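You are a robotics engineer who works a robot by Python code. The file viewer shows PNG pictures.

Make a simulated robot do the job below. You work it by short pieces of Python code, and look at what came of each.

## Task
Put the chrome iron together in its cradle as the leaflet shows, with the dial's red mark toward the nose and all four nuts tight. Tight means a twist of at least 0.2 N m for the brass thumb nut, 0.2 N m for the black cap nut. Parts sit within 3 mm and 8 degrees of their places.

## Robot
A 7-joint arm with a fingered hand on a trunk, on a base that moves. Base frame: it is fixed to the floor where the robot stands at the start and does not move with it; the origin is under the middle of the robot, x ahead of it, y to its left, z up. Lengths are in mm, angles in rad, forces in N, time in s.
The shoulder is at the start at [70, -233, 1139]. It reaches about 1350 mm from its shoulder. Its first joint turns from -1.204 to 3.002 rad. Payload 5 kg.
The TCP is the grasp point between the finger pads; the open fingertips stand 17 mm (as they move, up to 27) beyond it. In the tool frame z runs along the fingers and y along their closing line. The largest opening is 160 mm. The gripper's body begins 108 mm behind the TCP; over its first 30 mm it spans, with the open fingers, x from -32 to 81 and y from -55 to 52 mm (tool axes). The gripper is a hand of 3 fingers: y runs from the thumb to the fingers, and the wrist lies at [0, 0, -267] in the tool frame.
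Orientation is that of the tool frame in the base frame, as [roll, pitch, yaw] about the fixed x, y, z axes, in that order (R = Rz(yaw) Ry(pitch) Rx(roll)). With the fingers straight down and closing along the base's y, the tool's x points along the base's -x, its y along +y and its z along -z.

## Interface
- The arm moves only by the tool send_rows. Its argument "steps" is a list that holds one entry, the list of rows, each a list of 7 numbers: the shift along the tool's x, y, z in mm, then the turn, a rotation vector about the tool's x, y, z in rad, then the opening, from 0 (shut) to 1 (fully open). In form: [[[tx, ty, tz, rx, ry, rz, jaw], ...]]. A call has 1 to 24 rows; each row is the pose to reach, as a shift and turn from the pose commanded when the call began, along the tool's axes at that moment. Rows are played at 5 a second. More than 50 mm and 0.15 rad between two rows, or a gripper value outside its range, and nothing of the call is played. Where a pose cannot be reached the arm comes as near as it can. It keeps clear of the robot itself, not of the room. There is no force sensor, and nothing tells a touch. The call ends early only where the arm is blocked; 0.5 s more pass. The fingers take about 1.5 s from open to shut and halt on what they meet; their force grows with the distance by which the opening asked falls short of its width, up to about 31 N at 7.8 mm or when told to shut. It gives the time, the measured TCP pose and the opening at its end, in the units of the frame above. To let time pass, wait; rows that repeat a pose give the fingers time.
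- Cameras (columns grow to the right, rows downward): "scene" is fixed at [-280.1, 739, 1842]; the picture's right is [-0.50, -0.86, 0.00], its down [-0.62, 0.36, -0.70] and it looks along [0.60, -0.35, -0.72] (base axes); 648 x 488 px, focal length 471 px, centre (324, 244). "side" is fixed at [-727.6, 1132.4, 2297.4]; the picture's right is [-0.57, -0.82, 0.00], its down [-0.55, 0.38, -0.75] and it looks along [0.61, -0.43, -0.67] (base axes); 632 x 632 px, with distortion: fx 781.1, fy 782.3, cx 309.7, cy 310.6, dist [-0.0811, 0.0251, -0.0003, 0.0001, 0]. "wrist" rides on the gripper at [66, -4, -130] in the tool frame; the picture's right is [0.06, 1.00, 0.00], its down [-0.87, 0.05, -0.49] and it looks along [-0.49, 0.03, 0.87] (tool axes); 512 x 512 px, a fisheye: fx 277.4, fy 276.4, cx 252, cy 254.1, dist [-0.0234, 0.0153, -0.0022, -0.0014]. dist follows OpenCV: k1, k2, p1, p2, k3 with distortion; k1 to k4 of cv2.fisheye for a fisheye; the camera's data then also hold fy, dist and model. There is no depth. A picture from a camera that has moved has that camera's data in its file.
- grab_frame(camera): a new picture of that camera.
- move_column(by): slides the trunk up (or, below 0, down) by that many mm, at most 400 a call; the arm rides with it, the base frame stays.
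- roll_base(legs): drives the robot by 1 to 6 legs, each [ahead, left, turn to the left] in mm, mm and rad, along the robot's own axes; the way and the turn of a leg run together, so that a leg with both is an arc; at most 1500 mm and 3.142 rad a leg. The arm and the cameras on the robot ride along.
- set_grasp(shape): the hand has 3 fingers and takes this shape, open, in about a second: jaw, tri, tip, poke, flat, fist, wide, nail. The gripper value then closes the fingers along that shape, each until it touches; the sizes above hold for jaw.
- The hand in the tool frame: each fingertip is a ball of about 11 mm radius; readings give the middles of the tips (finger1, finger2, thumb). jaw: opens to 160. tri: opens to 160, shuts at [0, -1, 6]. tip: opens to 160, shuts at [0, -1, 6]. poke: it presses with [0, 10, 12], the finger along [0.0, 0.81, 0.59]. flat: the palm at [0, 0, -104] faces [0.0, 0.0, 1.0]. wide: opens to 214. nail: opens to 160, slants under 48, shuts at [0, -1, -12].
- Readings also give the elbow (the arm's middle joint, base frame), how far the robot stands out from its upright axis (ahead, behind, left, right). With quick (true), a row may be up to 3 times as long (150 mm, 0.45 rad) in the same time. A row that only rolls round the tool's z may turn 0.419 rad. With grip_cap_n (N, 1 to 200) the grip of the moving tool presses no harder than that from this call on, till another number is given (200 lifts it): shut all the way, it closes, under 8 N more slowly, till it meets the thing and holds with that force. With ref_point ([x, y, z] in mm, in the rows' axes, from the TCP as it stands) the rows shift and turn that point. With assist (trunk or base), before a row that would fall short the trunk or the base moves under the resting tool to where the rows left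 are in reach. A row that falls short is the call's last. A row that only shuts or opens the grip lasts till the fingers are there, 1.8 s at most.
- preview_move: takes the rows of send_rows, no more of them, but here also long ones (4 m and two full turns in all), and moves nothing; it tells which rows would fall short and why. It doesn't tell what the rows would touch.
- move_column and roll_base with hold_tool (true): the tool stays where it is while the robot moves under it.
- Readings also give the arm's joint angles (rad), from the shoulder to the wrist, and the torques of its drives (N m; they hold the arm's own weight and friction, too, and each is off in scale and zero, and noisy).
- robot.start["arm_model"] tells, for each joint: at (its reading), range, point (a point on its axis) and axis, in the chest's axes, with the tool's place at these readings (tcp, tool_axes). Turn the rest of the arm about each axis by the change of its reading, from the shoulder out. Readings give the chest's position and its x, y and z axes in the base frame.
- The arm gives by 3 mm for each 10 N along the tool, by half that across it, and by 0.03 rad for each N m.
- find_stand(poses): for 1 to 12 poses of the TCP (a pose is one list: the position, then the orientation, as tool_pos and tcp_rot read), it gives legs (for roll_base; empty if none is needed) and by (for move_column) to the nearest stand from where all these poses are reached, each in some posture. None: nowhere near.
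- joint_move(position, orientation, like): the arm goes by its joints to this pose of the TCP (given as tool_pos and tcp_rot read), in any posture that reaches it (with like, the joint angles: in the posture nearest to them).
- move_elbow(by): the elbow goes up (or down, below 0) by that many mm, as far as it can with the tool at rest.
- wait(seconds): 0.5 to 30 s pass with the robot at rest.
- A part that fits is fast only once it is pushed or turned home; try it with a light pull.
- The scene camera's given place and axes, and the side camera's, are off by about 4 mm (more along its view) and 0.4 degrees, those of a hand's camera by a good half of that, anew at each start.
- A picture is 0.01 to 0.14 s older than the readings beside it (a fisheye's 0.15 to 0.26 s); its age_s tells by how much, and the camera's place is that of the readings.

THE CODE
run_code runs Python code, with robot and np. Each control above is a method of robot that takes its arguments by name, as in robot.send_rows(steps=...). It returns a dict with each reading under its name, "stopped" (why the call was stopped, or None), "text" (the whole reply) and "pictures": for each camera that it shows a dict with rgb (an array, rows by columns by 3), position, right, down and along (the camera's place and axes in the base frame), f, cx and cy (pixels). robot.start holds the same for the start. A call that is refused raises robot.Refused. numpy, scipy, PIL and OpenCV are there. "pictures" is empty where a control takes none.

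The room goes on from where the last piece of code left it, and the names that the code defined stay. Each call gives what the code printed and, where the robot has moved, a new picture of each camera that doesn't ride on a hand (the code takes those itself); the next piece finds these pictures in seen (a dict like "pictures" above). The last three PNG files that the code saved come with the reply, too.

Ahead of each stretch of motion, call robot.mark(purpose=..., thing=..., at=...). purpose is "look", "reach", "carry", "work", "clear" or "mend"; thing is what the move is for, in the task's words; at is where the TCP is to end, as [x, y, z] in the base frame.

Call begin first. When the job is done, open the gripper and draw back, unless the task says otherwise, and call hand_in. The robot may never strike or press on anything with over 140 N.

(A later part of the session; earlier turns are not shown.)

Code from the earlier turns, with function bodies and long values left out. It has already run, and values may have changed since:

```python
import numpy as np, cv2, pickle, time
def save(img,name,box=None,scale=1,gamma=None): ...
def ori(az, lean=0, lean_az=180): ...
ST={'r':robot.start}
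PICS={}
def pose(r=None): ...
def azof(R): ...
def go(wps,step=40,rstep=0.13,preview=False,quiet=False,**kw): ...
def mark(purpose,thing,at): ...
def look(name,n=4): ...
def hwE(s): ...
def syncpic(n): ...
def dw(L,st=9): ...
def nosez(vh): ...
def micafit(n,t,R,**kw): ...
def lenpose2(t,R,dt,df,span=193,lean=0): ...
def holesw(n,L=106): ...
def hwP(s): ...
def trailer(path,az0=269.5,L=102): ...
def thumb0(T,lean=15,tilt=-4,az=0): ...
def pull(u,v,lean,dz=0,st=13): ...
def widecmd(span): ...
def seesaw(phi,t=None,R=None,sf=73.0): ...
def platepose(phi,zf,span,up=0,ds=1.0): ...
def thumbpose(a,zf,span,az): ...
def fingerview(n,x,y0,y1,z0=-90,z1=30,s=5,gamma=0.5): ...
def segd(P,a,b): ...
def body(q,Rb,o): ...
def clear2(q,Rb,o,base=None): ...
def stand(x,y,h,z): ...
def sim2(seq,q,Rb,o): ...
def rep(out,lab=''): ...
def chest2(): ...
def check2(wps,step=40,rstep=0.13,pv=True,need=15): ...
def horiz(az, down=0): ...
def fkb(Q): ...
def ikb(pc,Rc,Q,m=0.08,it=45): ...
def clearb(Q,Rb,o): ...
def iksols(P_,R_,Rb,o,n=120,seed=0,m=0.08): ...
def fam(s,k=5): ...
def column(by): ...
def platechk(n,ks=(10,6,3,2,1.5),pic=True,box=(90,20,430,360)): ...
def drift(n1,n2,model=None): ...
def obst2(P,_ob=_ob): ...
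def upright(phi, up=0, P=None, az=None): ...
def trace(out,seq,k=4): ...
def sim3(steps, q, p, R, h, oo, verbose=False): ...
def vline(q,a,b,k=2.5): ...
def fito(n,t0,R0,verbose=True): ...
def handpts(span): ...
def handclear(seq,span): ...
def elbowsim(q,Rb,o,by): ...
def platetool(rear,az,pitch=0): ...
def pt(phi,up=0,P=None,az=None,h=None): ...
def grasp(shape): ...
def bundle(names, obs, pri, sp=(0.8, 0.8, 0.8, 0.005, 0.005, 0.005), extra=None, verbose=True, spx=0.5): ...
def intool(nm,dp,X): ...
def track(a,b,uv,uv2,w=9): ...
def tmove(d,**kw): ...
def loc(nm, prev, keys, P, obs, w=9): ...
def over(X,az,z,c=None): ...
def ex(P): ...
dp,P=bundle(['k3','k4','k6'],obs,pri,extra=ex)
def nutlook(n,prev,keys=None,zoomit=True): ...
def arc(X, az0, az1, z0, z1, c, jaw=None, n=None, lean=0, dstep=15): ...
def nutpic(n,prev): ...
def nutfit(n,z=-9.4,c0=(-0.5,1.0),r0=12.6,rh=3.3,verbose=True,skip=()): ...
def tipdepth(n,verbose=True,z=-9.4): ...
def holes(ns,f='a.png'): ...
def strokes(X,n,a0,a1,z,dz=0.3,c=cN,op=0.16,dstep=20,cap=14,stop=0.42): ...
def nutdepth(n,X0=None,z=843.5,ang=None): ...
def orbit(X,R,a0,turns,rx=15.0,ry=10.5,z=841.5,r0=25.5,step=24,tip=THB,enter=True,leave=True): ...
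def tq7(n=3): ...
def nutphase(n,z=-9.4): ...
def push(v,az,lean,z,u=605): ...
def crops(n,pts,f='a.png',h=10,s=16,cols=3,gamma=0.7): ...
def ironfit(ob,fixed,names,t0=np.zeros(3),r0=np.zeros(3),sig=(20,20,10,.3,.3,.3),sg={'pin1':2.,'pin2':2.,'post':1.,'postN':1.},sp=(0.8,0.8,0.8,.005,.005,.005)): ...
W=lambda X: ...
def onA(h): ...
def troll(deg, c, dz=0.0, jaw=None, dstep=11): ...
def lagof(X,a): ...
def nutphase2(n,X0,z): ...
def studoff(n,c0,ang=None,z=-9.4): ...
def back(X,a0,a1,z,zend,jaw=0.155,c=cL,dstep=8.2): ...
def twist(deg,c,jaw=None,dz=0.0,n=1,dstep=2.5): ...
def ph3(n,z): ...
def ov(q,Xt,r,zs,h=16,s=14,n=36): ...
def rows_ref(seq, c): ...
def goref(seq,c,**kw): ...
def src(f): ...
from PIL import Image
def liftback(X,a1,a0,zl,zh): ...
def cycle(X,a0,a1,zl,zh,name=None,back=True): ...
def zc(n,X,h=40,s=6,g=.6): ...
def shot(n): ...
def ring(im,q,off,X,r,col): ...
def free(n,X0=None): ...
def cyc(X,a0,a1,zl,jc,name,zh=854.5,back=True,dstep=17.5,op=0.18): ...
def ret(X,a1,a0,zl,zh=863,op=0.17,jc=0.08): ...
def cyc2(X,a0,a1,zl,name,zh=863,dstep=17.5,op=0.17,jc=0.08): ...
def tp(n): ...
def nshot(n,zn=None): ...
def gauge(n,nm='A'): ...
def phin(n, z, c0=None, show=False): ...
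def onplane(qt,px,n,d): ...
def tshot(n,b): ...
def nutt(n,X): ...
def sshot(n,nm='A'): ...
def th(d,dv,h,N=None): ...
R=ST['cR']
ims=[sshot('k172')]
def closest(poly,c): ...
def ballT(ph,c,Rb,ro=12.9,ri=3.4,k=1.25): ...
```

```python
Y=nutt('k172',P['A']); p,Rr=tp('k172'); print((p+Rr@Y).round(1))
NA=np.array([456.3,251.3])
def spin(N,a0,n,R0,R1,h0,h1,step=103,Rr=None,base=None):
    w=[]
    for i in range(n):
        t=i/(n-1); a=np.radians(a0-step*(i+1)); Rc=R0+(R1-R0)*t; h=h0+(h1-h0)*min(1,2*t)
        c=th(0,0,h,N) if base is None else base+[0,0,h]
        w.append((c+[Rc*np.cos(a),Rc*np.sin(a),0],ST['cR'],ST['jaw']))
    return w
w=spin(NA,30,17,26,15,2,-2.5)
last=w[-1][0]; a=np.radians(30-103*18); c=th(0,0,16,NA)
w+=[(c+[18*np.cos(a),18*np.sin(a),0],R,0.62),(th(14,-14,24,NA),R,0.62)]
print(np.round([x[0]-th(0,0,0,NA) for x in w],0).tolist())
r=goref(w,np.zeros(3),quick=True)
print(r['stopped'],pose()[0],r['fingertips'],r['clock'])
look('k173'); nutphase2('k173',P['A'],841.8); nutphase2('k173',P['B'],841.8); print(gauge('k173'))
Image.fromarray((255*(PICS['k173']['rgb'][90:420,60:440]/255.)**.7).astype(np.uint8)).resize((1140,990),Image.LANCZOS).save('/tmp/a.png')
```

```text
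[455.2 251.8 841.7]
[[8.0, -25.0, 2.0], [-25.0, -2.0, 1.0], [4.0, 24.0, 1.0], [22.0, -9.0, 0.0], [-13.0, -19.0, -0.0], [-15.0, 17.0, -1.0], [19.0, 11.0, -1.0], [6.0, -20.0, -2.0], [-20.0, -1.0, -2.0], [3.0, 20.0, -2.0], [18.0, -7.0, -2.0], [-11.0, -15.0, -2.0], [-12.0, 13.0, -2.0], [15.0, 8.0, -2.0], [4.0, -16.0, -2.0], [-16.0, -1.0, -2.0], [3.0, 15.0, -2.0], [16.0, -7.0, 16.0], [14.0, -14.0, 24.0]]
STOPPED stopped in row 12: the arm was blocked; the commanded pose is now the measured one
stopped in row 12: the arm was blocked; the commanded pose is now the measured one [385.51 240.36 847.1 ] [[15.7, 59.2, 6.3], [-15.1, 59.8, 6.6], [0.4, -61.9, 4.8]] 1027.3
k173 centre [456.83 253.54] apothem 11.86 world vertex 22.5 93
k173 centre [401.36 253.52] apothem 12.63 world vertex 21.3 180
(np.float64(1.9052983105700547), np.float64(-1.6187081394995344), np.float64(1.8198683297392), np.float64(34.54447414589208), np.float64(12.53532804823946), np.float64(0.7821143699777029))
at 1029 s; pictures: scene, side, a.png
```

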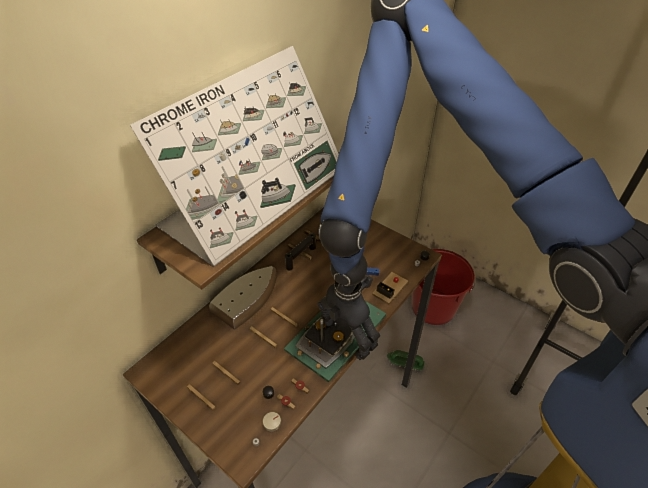

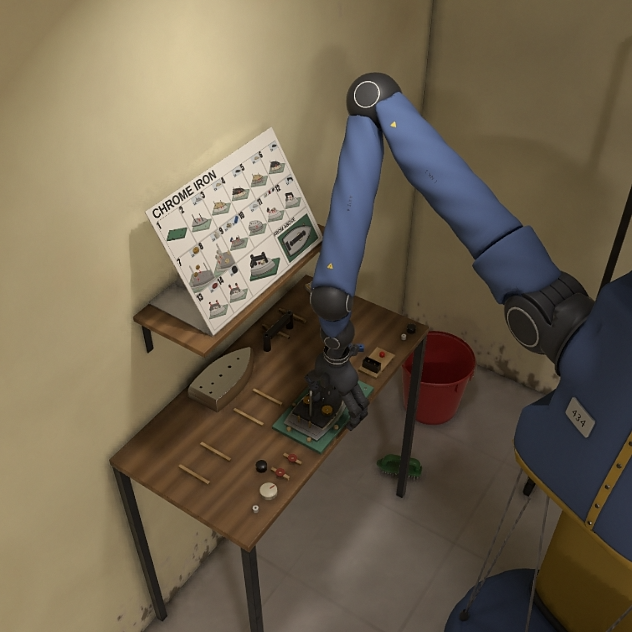

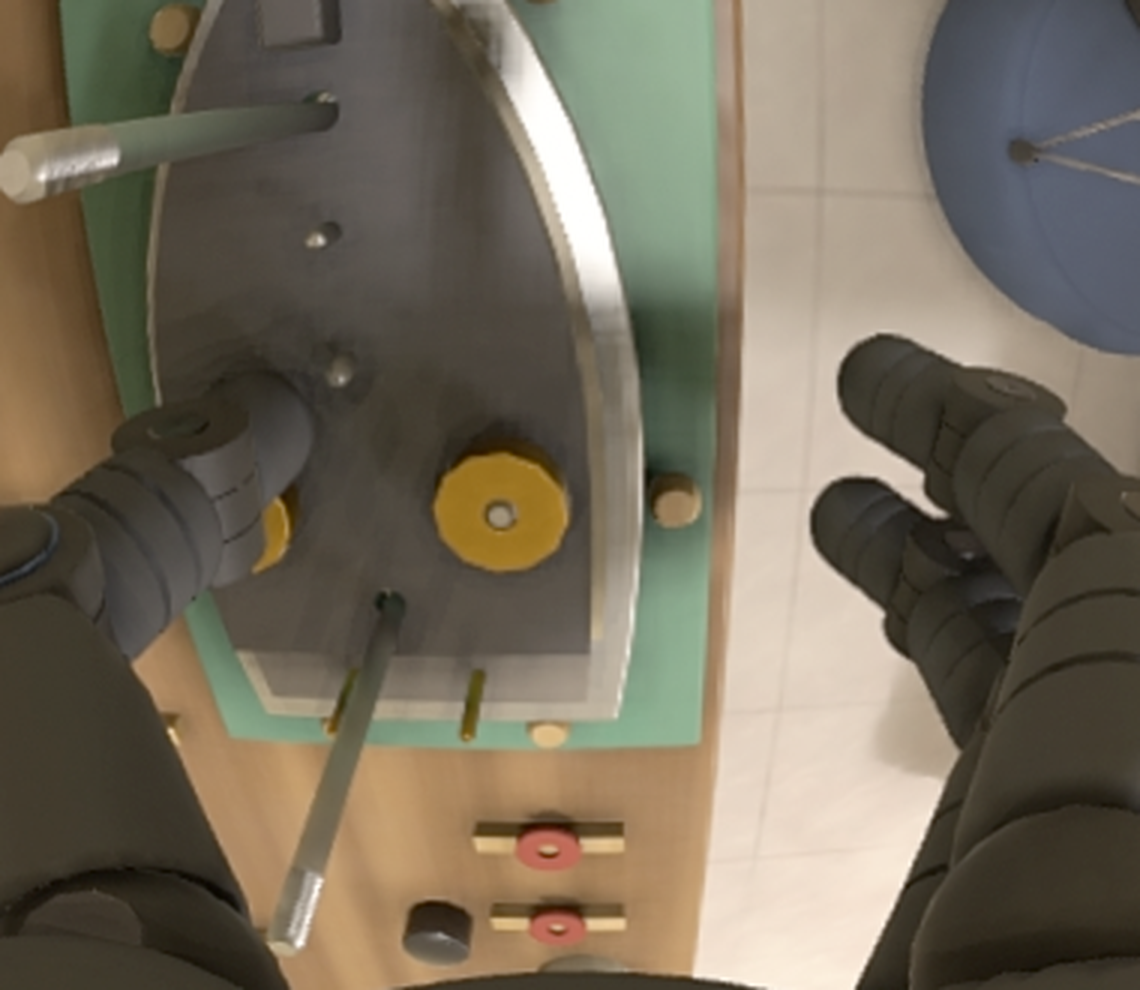

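```python
syncpic('k173'); print(ST['cp'],azof(ST['cR']),ST['r']['joint angles'])
R=ori(270)
p=ST['cp'].copy()
go([(p+[-3,-4,16],R,0.62,10),(th(27,-16,18,NA),R,0.62)],quiet=True)
look('k174'); nutphase2('k174',P['A'],841.8); nutphase2('k174',P['B'],841.8); print(np.round(gauge('k174'),2))
Image.fromarray((255*(PICS['k174']['rgb'][90:420,60:440]/255.)**.7).astype(np.uint8)).resize((1140,990),Image.LANCZOS).save('/tmp/a.png')
```

```text
[387.15 240.15 848.3 ] 263.9144161764014 [-0.112, 2.065, -0.641, 2.407, -0.742, -0.162, 0.332]
k174 centre [458.07 251.86] apothem 12.52 world vertex 12.8 180
k174 centre [401.96 251.94] apothem 12.47 world vertex 21.2 180
[ 1.15 -0.14  0.16 29.44 12.67  0.55]
at 1031 s; pictures: scene, side, a.png
```

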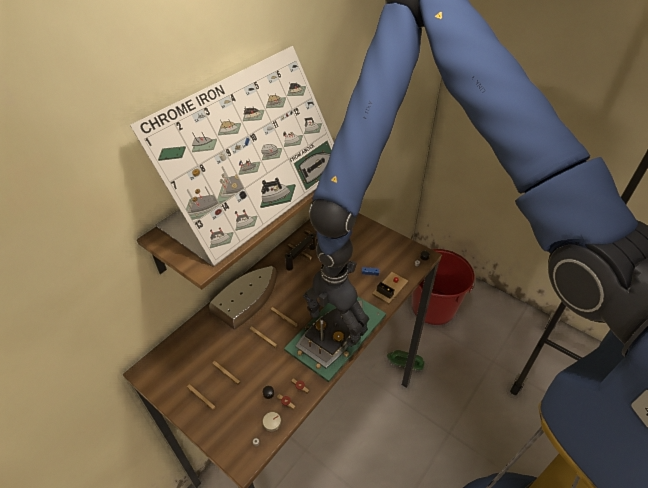

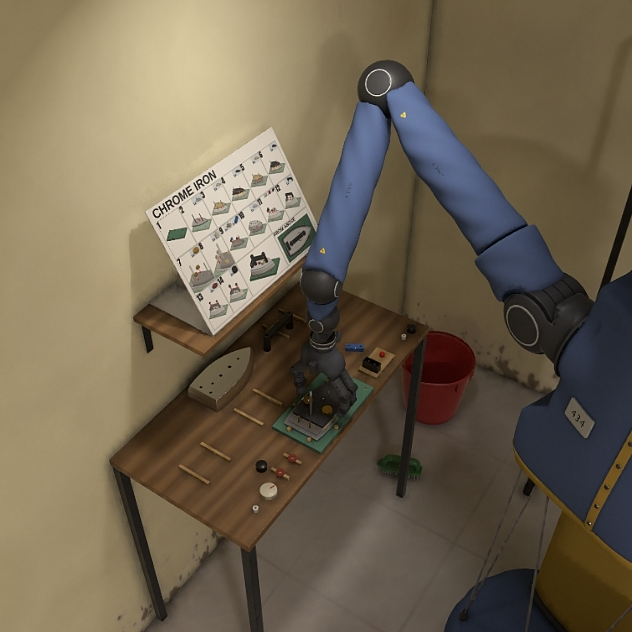

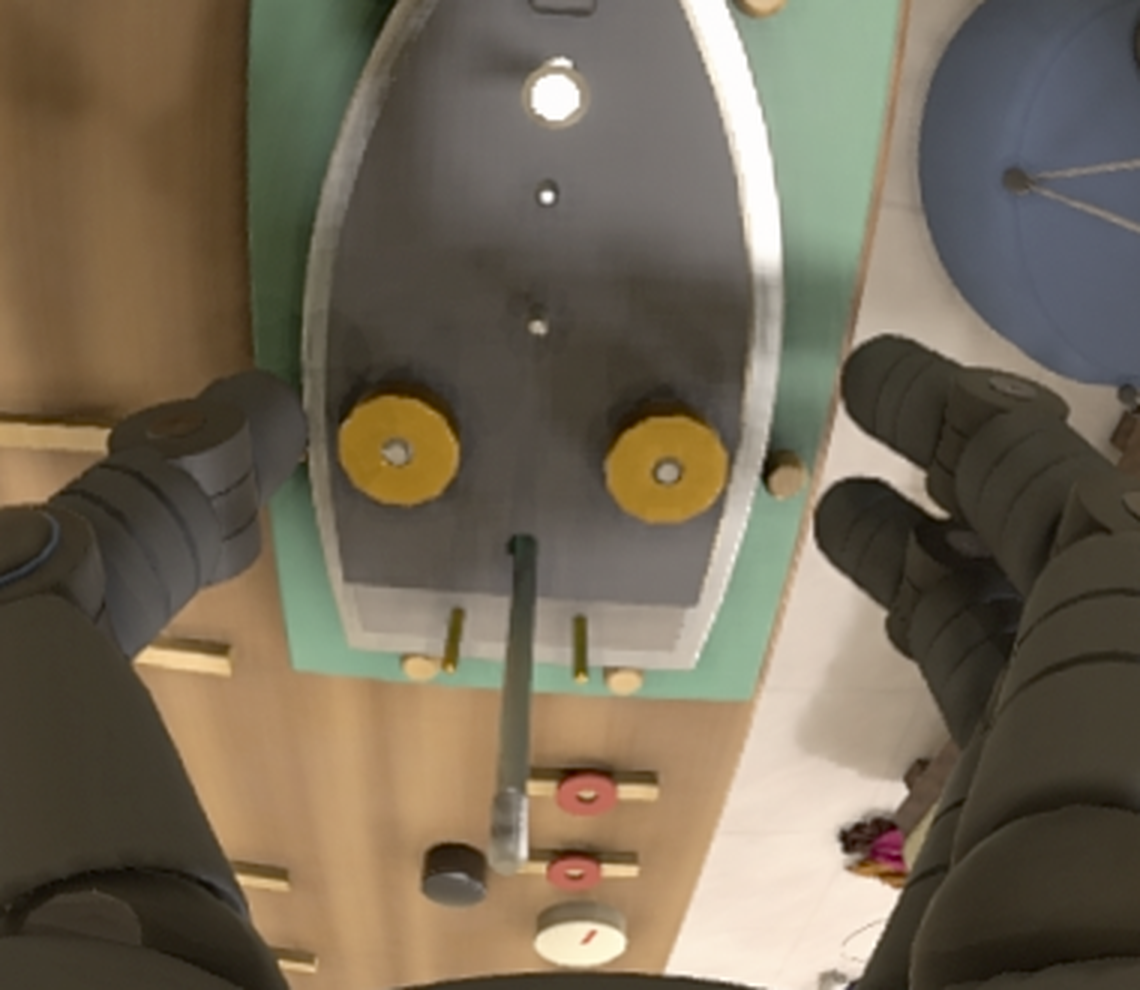

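```python
NA=np.array([457.2,251.6])
go([(th(27,-6,2),R,0.62),(th(20,-4,1),R,0.62),(th(18.5,4,1),R,0.62,3)],quiet=True)
ims=[sshot('k175')]; nutphase2('k175',P['B'],841.8)
Image.fromarray(np.hstack(ims)).save('/tmp/a.png')
```

```text
-- k175 dev [1.4 5.9 0.1] j7 0.21 lag 1.59 thumb [0.5, -61.8, 5.2] nut [ 11.7 -41.4] k175 az 271.6 centre [ 11.5 -41.7] apo 12.50 tool 24.9 world 6.7 n 141 cost 0.36 worst 0.36
k175 centre [399.43 252.55] apothem 12.50 world vertex 21.2 180
at 1033 s; pictures: scene, side, a.png
```

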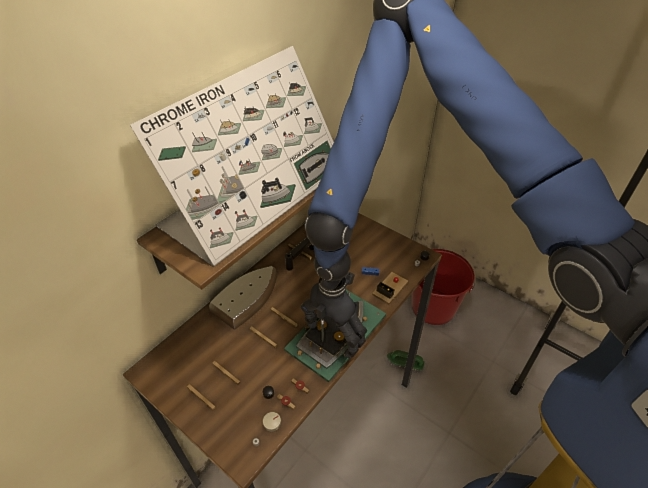

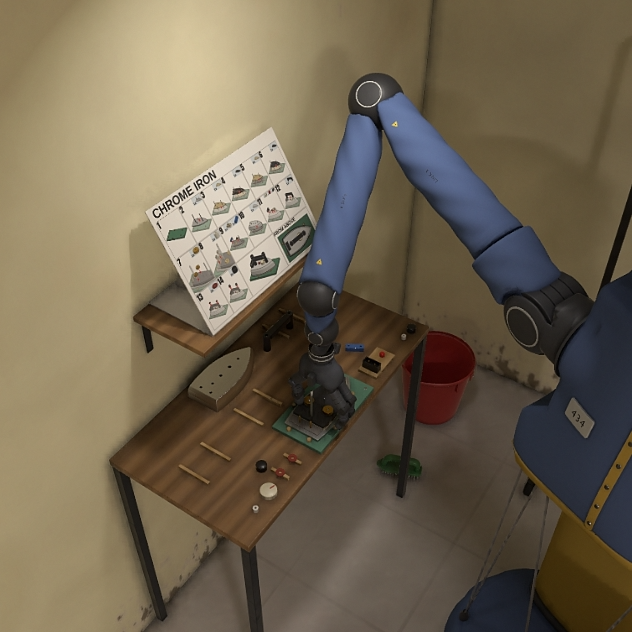

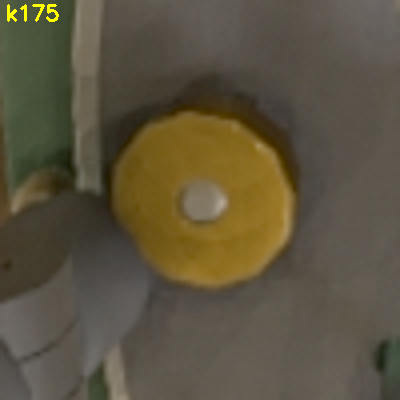

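```python
go([(ST['cp']+[7,0,1],ST['cR'],0.62)],quiet=True)
look('k176'); syncpic('k176'); print(ST['cp'],azof(ST['cR']),ST['r']['fingertips'])
nutphase2('k176',P['A'],841.8); Y=nutt('k176',P['A']); print(Y)
TH=np.array([0.3,-61.8,5.1])
def thbase(n,nm):
    Y=nutt(n,P[nm]); return ST['cp']+ST['cR']@(Y-TH)
baseA=thbase('k176','A'); print(baseA, ST['cp']-baseA)
```

```text
[421.27 263.7  847.8 ] 271.4201632926152 [[15.3, 59.3, 7.2], [-15.1, 59.8, 6.6], [0.5, -61.8, 5.2]]
k176 centre [455.74 250.5 ] apothem 12.53 world vertex 7.3 180
[ 14.27 -33.82   5.92]
[393.64 249.05 847.08] [27.63 14.66  0.72]
at 1038 s; pictures: scene, side
```

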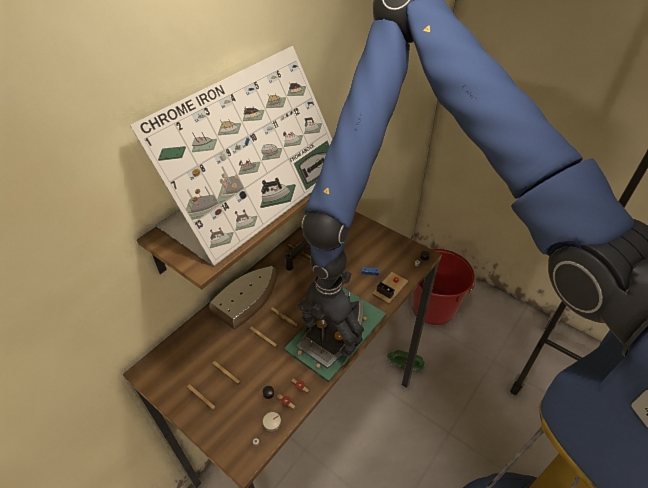

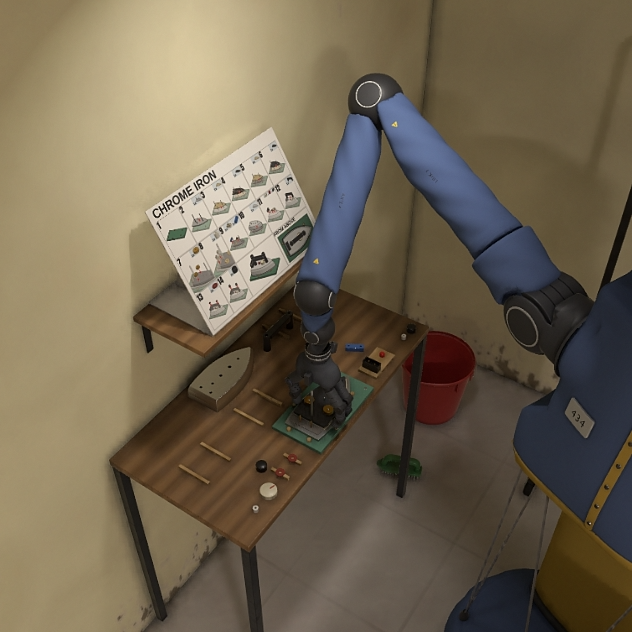

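```python
import inspect
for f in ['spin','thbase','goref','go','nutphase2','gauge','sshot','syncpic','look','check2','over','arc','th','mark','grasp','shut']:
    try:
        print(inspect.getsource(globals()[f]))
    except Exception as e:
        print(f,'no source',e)
print(ST['cp'],ST['jaw'],azof(ST['cR']))
```

```text
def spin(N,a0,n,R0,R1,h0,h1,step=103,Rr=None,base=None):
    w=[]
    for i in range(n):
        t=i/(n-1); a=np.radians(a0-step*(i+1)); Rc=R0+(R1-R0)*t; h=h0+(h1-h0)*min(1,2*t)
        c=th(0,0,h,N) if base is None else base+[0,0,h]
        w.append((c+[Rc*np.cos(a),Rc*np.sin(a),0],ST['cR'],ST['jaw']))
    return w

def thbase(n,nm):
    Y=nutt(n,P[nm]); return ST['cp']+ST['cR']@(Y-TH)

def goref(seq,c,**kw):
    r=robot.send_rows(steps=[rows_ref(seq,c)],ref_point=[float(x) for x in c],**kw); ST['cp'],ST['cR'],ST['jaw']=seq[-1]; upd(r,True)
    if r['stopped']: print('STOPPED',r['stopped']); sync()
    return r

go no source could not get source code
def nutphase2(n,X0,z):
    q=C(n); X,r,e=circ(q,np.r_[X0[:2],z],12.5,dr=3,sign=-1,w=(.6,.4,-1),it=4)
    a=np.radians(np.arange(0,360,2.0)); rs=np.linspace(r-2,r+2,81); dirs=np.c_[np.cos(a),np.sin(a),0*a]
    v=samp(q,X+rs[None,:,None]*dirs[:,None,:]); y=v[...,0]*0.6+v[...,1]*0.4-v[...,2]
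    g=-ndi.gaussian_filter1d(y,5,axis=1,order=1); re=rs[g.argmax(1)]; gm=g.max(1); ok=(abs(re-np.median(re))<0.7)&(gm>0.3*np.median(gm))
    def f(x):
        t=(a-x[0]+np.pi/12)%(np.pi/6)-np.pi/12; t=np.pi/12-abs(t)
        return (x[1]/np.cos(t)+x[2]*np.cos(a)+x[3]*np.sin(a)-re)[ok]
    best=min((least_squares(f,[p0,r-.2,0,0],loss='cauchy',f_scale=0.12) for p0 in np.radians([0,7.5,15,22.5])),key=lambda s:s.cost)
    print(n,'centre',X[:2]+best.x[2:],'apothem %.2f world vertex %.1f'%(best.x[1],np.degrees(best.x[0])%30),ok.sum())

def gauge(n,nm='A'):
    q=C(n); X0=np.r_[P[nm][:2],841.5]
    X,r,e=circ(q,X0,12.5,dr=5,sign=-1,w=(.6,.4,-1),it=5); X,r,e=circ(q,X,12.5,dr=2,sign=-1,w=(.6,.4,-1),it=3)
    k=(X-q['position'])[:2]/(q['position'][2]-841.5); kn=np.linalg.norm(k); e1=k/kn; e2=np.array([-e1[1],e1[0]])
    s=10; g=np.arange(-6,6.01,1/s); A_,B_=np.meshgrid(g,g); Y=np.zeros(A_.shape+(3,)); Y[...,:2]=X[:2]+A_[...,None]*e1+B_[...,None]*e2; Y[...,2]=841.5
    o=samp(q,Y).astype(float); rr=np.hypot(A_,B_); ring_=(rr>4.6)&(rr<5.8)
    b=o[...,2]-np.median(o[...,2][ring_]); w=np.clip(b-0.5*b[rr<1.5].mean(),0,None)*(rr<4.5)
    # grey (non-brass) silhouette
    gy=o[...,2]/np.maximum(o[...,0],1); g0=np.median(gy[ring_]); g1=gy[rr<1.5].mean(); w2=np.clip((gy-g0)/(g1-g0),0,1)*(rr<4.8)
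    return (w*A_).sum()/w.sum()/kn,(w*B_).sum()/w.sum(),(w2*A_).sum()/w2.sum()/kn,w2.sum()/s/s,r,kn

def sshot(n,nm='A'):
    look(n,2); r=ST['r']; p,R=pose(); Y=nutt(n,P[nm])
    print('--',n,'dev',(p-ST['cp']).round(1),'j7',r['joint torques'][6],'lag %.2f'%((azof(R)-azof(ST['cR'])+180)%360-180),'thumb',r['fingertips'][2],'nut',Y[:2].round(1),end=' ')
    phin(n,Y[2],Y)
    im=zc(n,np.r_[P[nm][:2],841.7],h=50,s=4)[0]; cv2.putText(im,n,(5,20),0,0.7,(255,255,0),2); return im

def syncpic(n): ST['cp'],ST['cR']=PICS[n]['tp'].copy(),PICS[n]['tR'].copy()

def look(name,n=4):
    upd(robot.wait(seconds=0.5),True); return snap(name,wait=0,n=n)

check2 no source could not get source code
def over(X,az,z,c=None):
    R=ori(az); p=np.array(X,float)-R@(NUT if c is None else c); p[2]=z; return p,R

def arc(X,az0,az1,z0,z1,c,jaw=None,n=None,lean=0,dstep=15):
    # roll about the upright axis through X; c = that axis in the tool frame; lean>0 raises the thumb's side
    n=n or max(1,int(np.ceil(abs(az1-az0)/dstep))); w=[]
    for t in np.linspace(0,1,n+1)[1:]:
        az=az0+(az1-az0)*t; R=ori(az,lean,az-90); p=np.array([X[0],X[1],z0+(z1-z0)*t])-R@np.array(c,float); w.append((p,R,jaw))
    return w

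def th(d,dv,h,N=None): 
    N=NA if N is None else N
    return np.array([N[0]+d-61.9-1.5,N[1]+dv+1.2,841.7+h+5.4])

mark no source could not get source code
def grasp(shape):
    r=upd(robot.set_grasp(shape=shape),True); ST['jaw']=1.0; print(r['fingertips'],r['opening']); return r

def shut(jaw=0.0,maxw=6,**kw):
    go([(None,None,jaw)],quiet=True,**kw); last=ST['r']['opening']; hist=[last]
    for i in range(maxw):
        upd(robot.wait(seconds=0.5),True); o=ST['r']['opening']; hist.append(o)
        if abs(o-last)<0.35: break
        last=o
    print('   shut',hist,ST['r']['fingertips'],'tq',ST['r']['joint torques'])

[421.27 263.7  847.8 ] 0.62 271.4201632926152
at 1038 s; pictures: none, as the robot has not moved
```

```python
w=spin(None,61,7,23,20.5,1,1,step=103,base=baseA)
R_=ST['cR'];j_=ST['jaw']
w+= [(baseA+[8,-42,5],R_,j_),(baseA+[18,-45,24],R_,j_)]
for x in w: print((x[0]-baseA).round(1))
mark('work','brass thumb nut (far)',w[-1][0])
r=goref(w,np.zeros(3),quick=True)
look('m1',3); print(pose()[0]-ST['cp'],ST['r']['fingertips'])
nutphase2('m1',P['A'],841.5); nutphase2('m1',P['B'],841.5); print(gauge('m1','A'),gauge('m1','B'))
save(PICS['m1']['rgb'],'m1.png') if False else None
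import PIL.Image as I
I.fromarray(PICS['m1']['rgb'].astype(np.uint8)).resize((1024,1024),I.LANCZOS).save('m1.png')
```

```text
[ 17.1 -15.4   1. ]
[-18.5 -13.    1. ]
[-8.3 20.6  1. ]
[21.5  3.4  1. ]
[ -1.5 -21.3   1. ]
[-20.    6.1   1. ]
[10.2 17.8  1. ]
[  8. -42.   5.]
[ 18. -45.  24.]
STOPPED stopped in row 5: the arm was blocked; the commanded pose is now the measured one
[ 0.98 -1.35  0.9 ] [[15.3, 59.3, 7.2], [-15.1, 59.8, 6.6], [0.5, -61.8, 5.2]]
m1 centre [455.74 252.7 ] apothem 11.06 world vertex 17.5 81
m1 centre [401.4  252.32] apothem 12.57 world vertex 21.1 180
(np.float64(1.13621817994877), np.float64(-0.5805310858114342), np.float64(1.5766135752040935), np.float64(38.657656500247846), np.float64(11.15509844334674), np.float64(0.7871452220887871)) (np.float64(0.9214757135220552), np.float64(-0.05282054068221924), np.float64(0.07660362830656751), np.float64(25.68081574754466), np.float64(12.70153854358451), np.float64(0.5896504757064119))
at 1040 s; pictures: scene, side, m1.png
```

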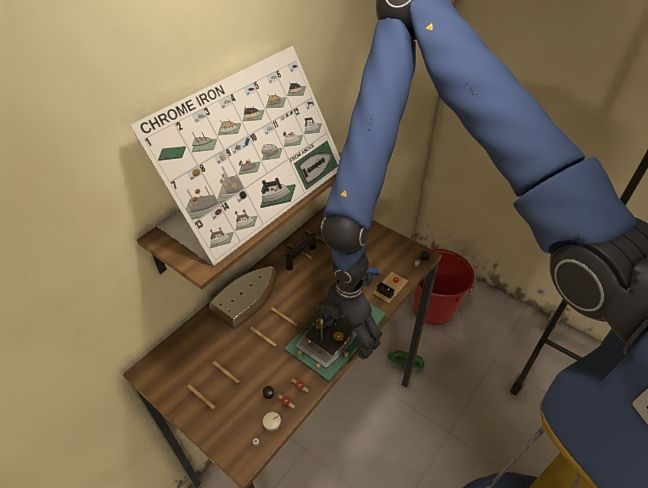

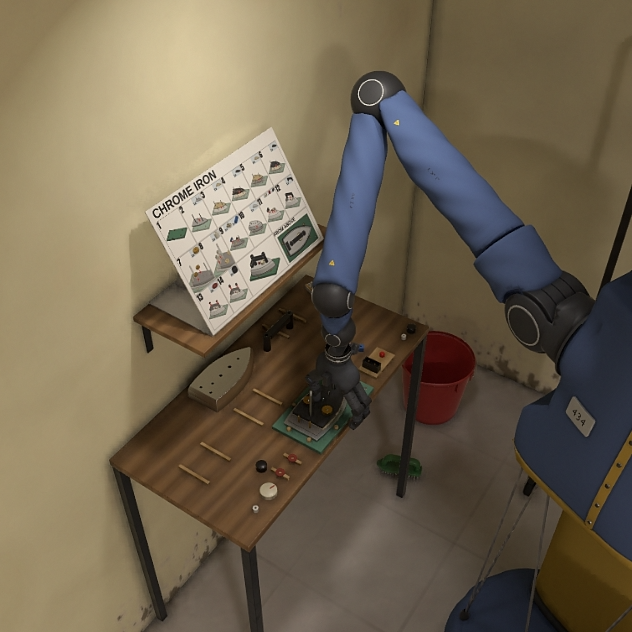

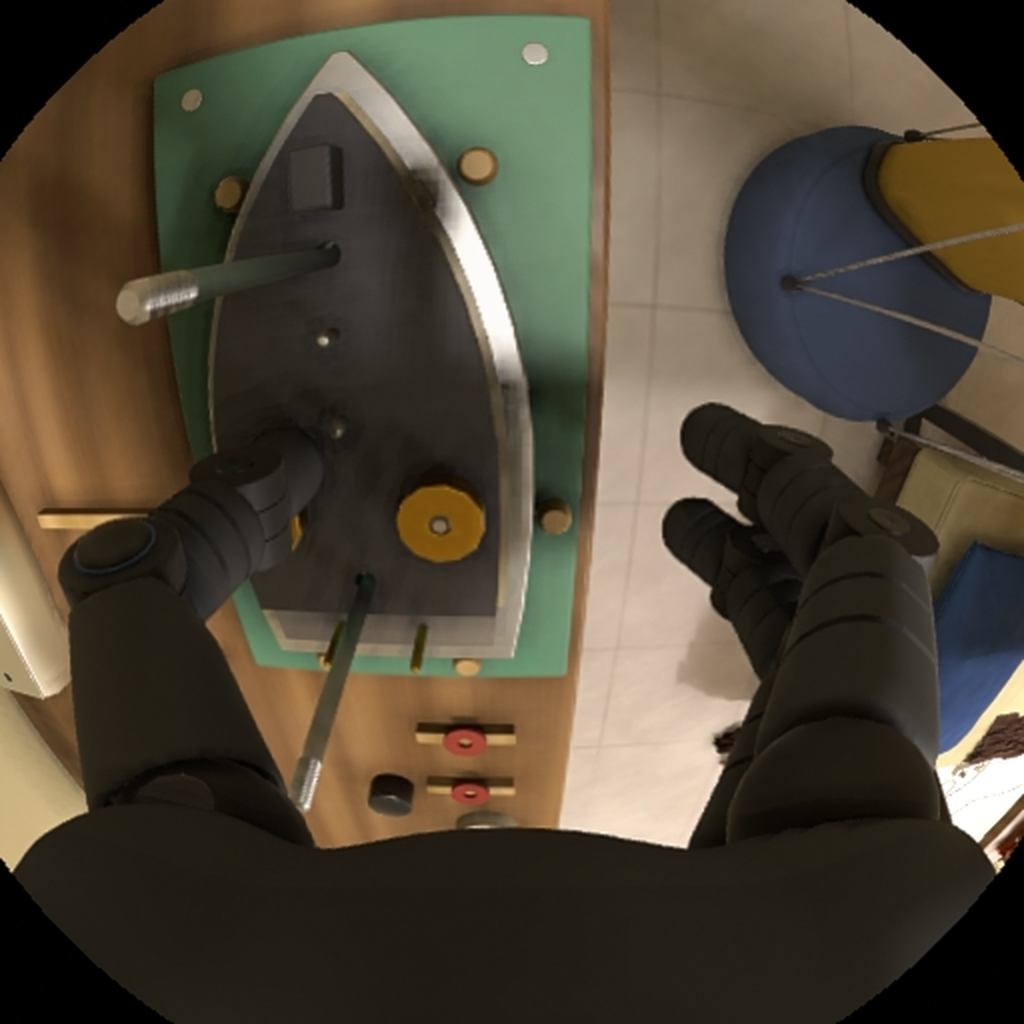

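```python
syncpic('m1'); print(ST['cp']-baseA, azof(ST['cR']), ST['jaw'], ST['r']['joint torques'])
print(ST['cR'])
```

```text
[ -9.76 -11.49   1.22] 266.1489515774116 0.62 [19.09, 37.27, 15.7, -1.6, 4.19, -0.95, -0.63]
[[-0.07 -1.    0.01]
 [-1.    0.07 -0.02]
 [ 0.02 -0.01 -1.  ]]
at 1040 s; pictures: none, as the robot has not moved
```

```python
R_=PICS['k176']['tR'].copy(); j_=0.62
w=[(baseA+[-23,-2,2],R_,j_),(baseA+[-4,23,2],R_,j_),(baseA+[13,15,0],R_,j_),(baseA+[4,-42,4],R_,j_),(baseA+[16,-45,24],R_,j_)]
mark('work','brass thumb nut (far)',w[-1][0])
r=goref(w,np.zeros(3),quick=True)
look('m2',3); print(pose()[0]-ST['cp'],ST['r']['fingertips'],ST['r']['joint torques'])
nutphase2('m2',P['A'],841.5); nutphase2('m2',P['B'],841.5); print(gauge('m2','A'),gauge('m2','B'))
I.fromarray(PICS['m2']['rgb'].astype(np.uint8)).resize((1024,1024),I.LANCZOS).save('m2.png')
```

```text
[1.7  4.73 1.12] [[15.3, 59.3, 7.2], [-15.1, 59.8, 6.6], [0.5, -61.8, 5.2]] [10.09, 40.0, 8.77, -1.53, -0.02, -0.03, 0.06]
m2 centre [455.95 251.34] apothem 12.60 world vertex 13.3 180
m2 centre [399.27 251.21] apothem 12.66 world vertex 22.7 180
(np.float64(0.5935329821087615), np.float64(0.5178202753959767), np.float64(0.16596552034164053), np.float64(31.413511404114946), np.float64(12.759345926342847), np.float64(0.7315858215889607)) (np.float64(1.2799422842493255), np.float64(-0.06609099202253489), np.float64(0.739106803688137), np.float64(24.756659338723956), np.float64(12.76919313611593), np.float64(0.7050694749538314))
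at 1042 s; pictures: scene, side, m2.png
```

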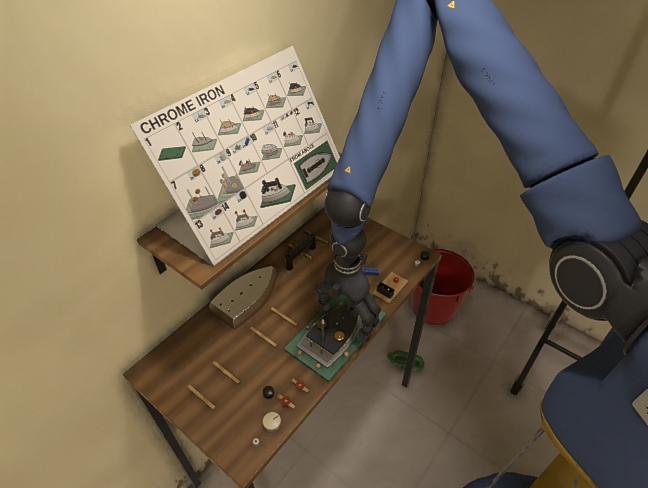

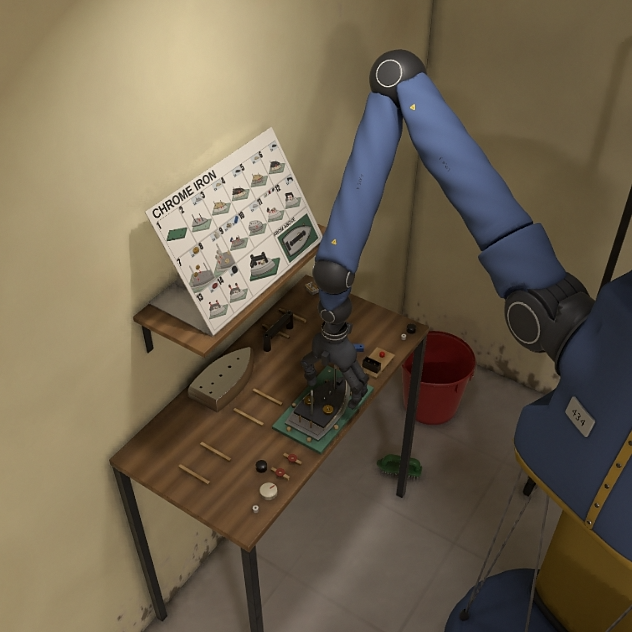

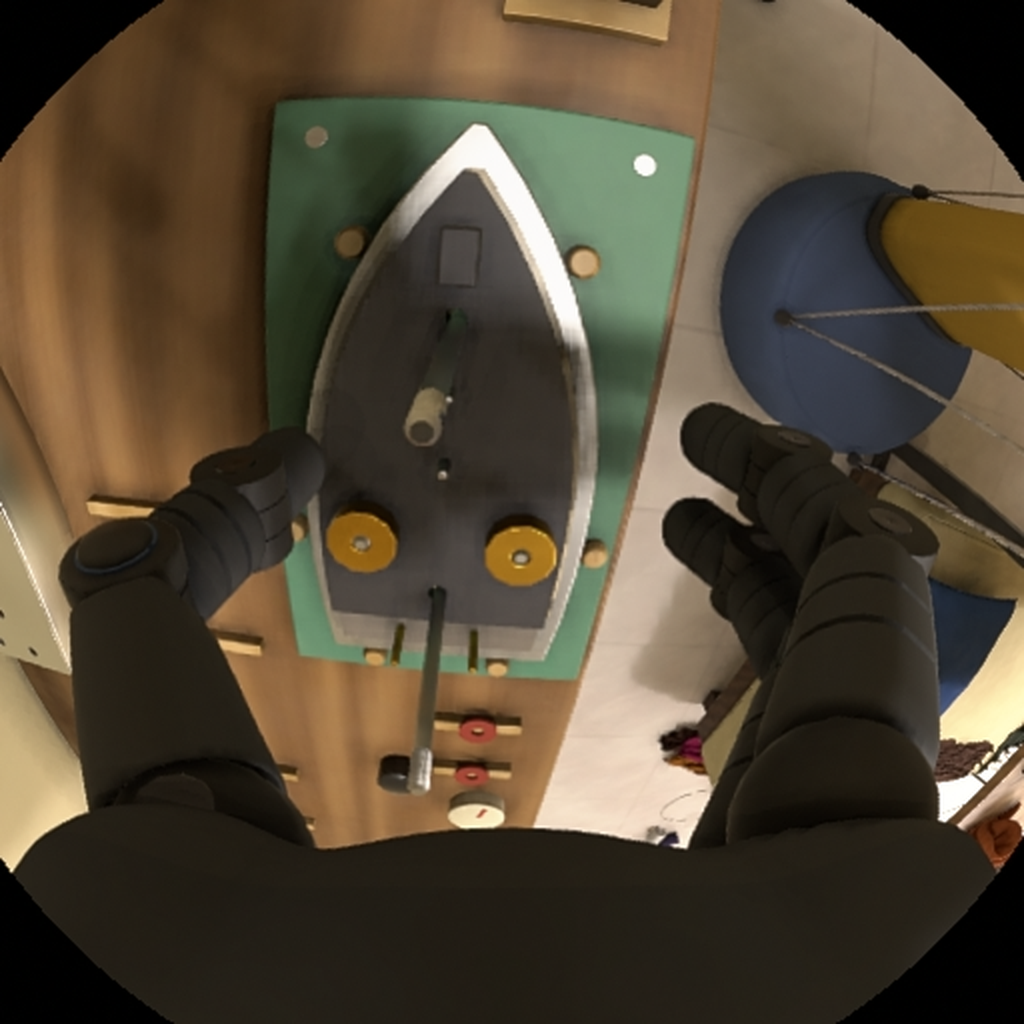

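```python
syncpic('m2'); print(ST['cp'],azof(ST['cR']),ST['cR'][:,2])
bA=thbase('m2','A'); bB=thbase('m2','B'); print(bA,bB,baseA)
R_=ST['cR']
dy=R_@np.array([0,-21.0,0])
for b in [bA,bB+dy]:
    print(check2([(b+[10,10,16],R_,.62),(b+[9.5,9,-4.5],R_,.62),(b+[5,-55,-1],R_,.62),(b+[10,-55,22],R_,.62)]))
print(ST['r']['joint angles'] if 'joint angles' in ST['r'] else ST['r'].keys())
```

```text
[411.34 208.78 872.2 ] 272.79526200092914 [-0.01  0.01 -1.  ]
[394.04 248.11 847.5 ] [337.51 248.91 847.53] [393.64 249.05 847.08]
sim q [ 0.02  2.17 -0.9   2.39 -0.55 -0.06  0.01] elb [ 416.  -38. 1590.] err 0.0 {'studs': 20} margin 0.12 j4
6 rows: every row is in reach
True
sim q [ 0.01  2.17 -0.88  2.46 -0.56 -0.12  0.06] elb [ 419.  -36. 1587.] err 0.0 {'studs': 29} margin 0.06 j4
6 rows: every row is in reach
True
[0.024, 2.155, -0.848, 2.375, -0.597, -0.051, 0.033]
at 1042 s; pictures: scene, side
```

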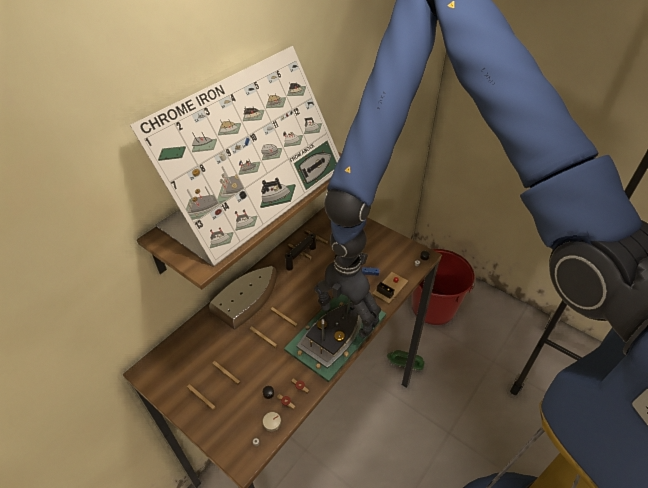

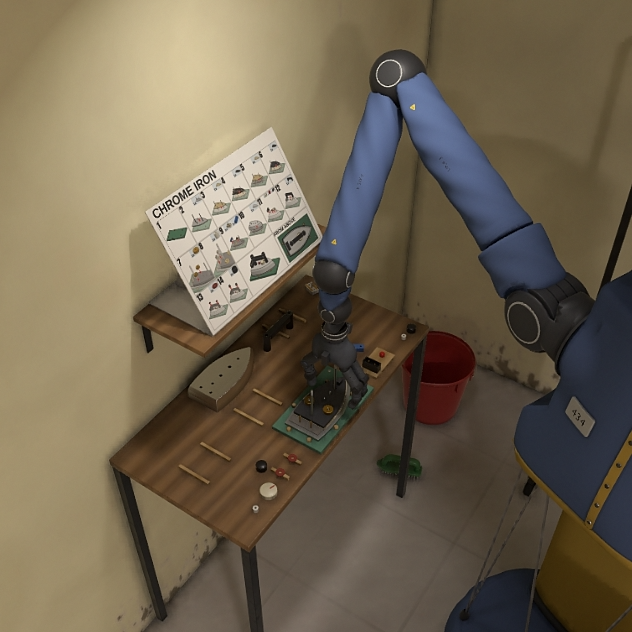

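```python
mark('work','brass thumb nut (far)',bA+[9.5,9,-4.5])
go([(bA+[11,6,19],R_,.62),(bA+[9.5,9,8],R_,.62),(bA+[9.5,9,-4.5],R_,.62)],quiet=True)
look('m3',2); p,R=pose(); print(p-bA, azof(R),ST['r']['fingertips'],ST['r']['joint torques'])
I.fromarray(PICS['m3']['rgb'].astype(np.uint8)).resize((1024,1024),I.LANCZOS).save('m3.png')
print(R@np.array(ST['r']['fingertips'][2])+p-P['A'])
```

```text
[11.13 13.37 -3.4 ] 273.42551557557306 [[15.3, 59.3, 7.2], [-15.1, 59.8, 6.6], [-0.1, -64.3, 4.3]] [6.92, 38.01, 0.78, 0.19, -3.55, 0.94, 0.47]
[13.85 13.35 -2.54]
at 1045 s; pictures: scene, side, m3.png
```

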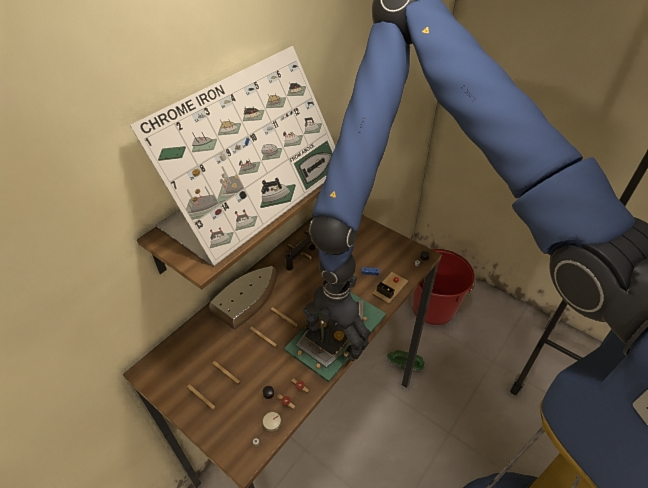

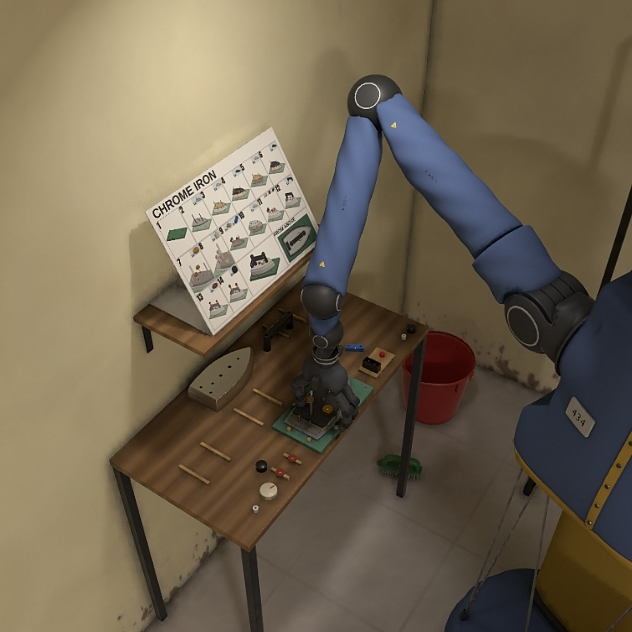

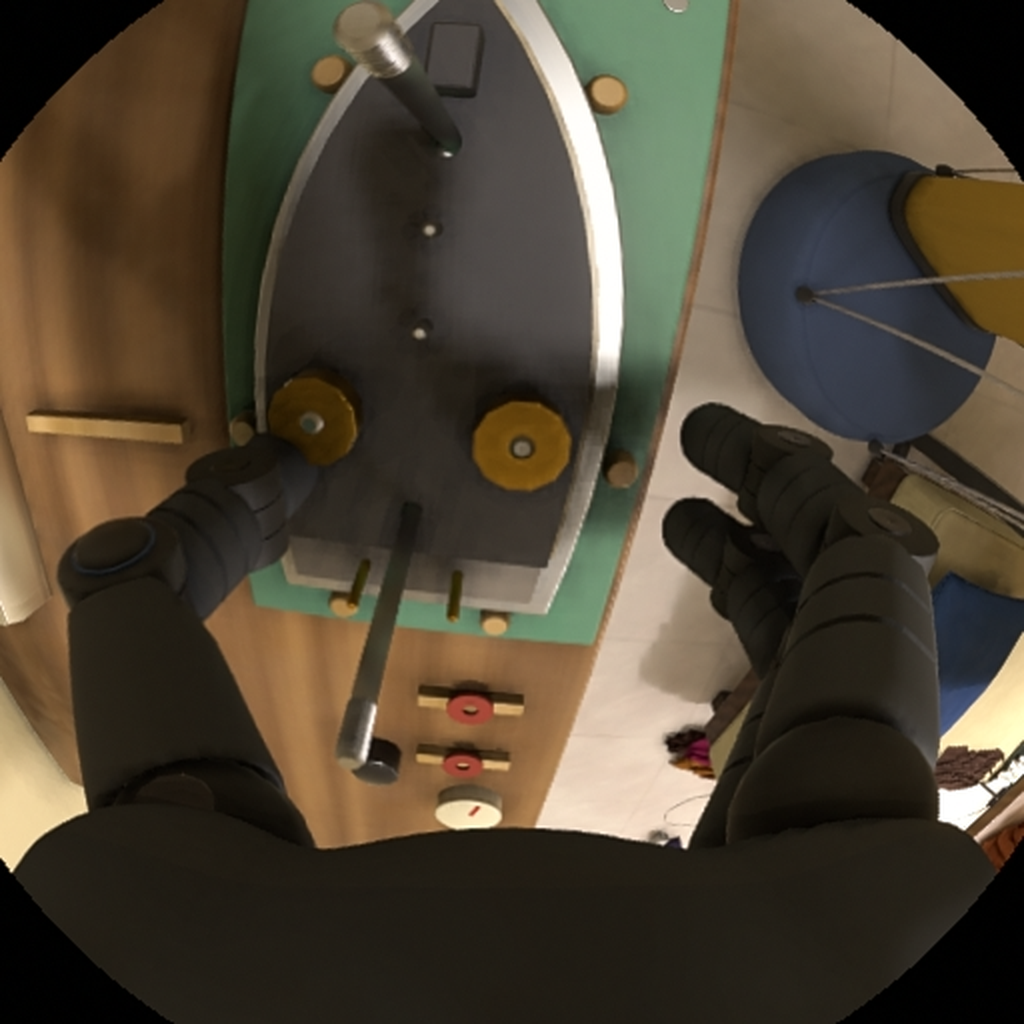

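```python
mark('work','brass thumb nut (far)',bA+[6,-58,22])
r=goref([(bA+[-4,-58,0],R_,.62),(bA+[6,-58,22],R_,.62)],np.zeros(3),quick=True)
look('m4',3); print(pose()[0]-ST['cp'],azof(pose()[1]),ST['r']['fingertips'],ST['r']['joint torques'])
nutphase2('m4',P['A'],841.5); nutphase2('m4',P['B'],841.5); print(gauge('m4','A')[0],gauge('m4','B')[0])
I.fromarray(PICS['m4']['rgb'].astype(np.uint8)).resize((1024,1024),I.LANCZOS).save('m4.png')
```

```text
[ 0.31 -1.63 -0.9 ] 272.73796622141606 [[15.3, 59.3, 7.2], [-15.1, 59.8, 6.6], [0.6, -62.3, 4.7]] [9.31, 39.16, 7.96, -0.41, -0.1, -0.08, 0.22]
m4 centre [457.88 247.92] apothem 12.59 world vertex 9.4 180
m4 centre [401.74 248.73] apothem 12.62 world vertex 20.6 180
1.2169119343360717 1.351538532024479
at 1047 s; pictures: scene, side, m4.png
```

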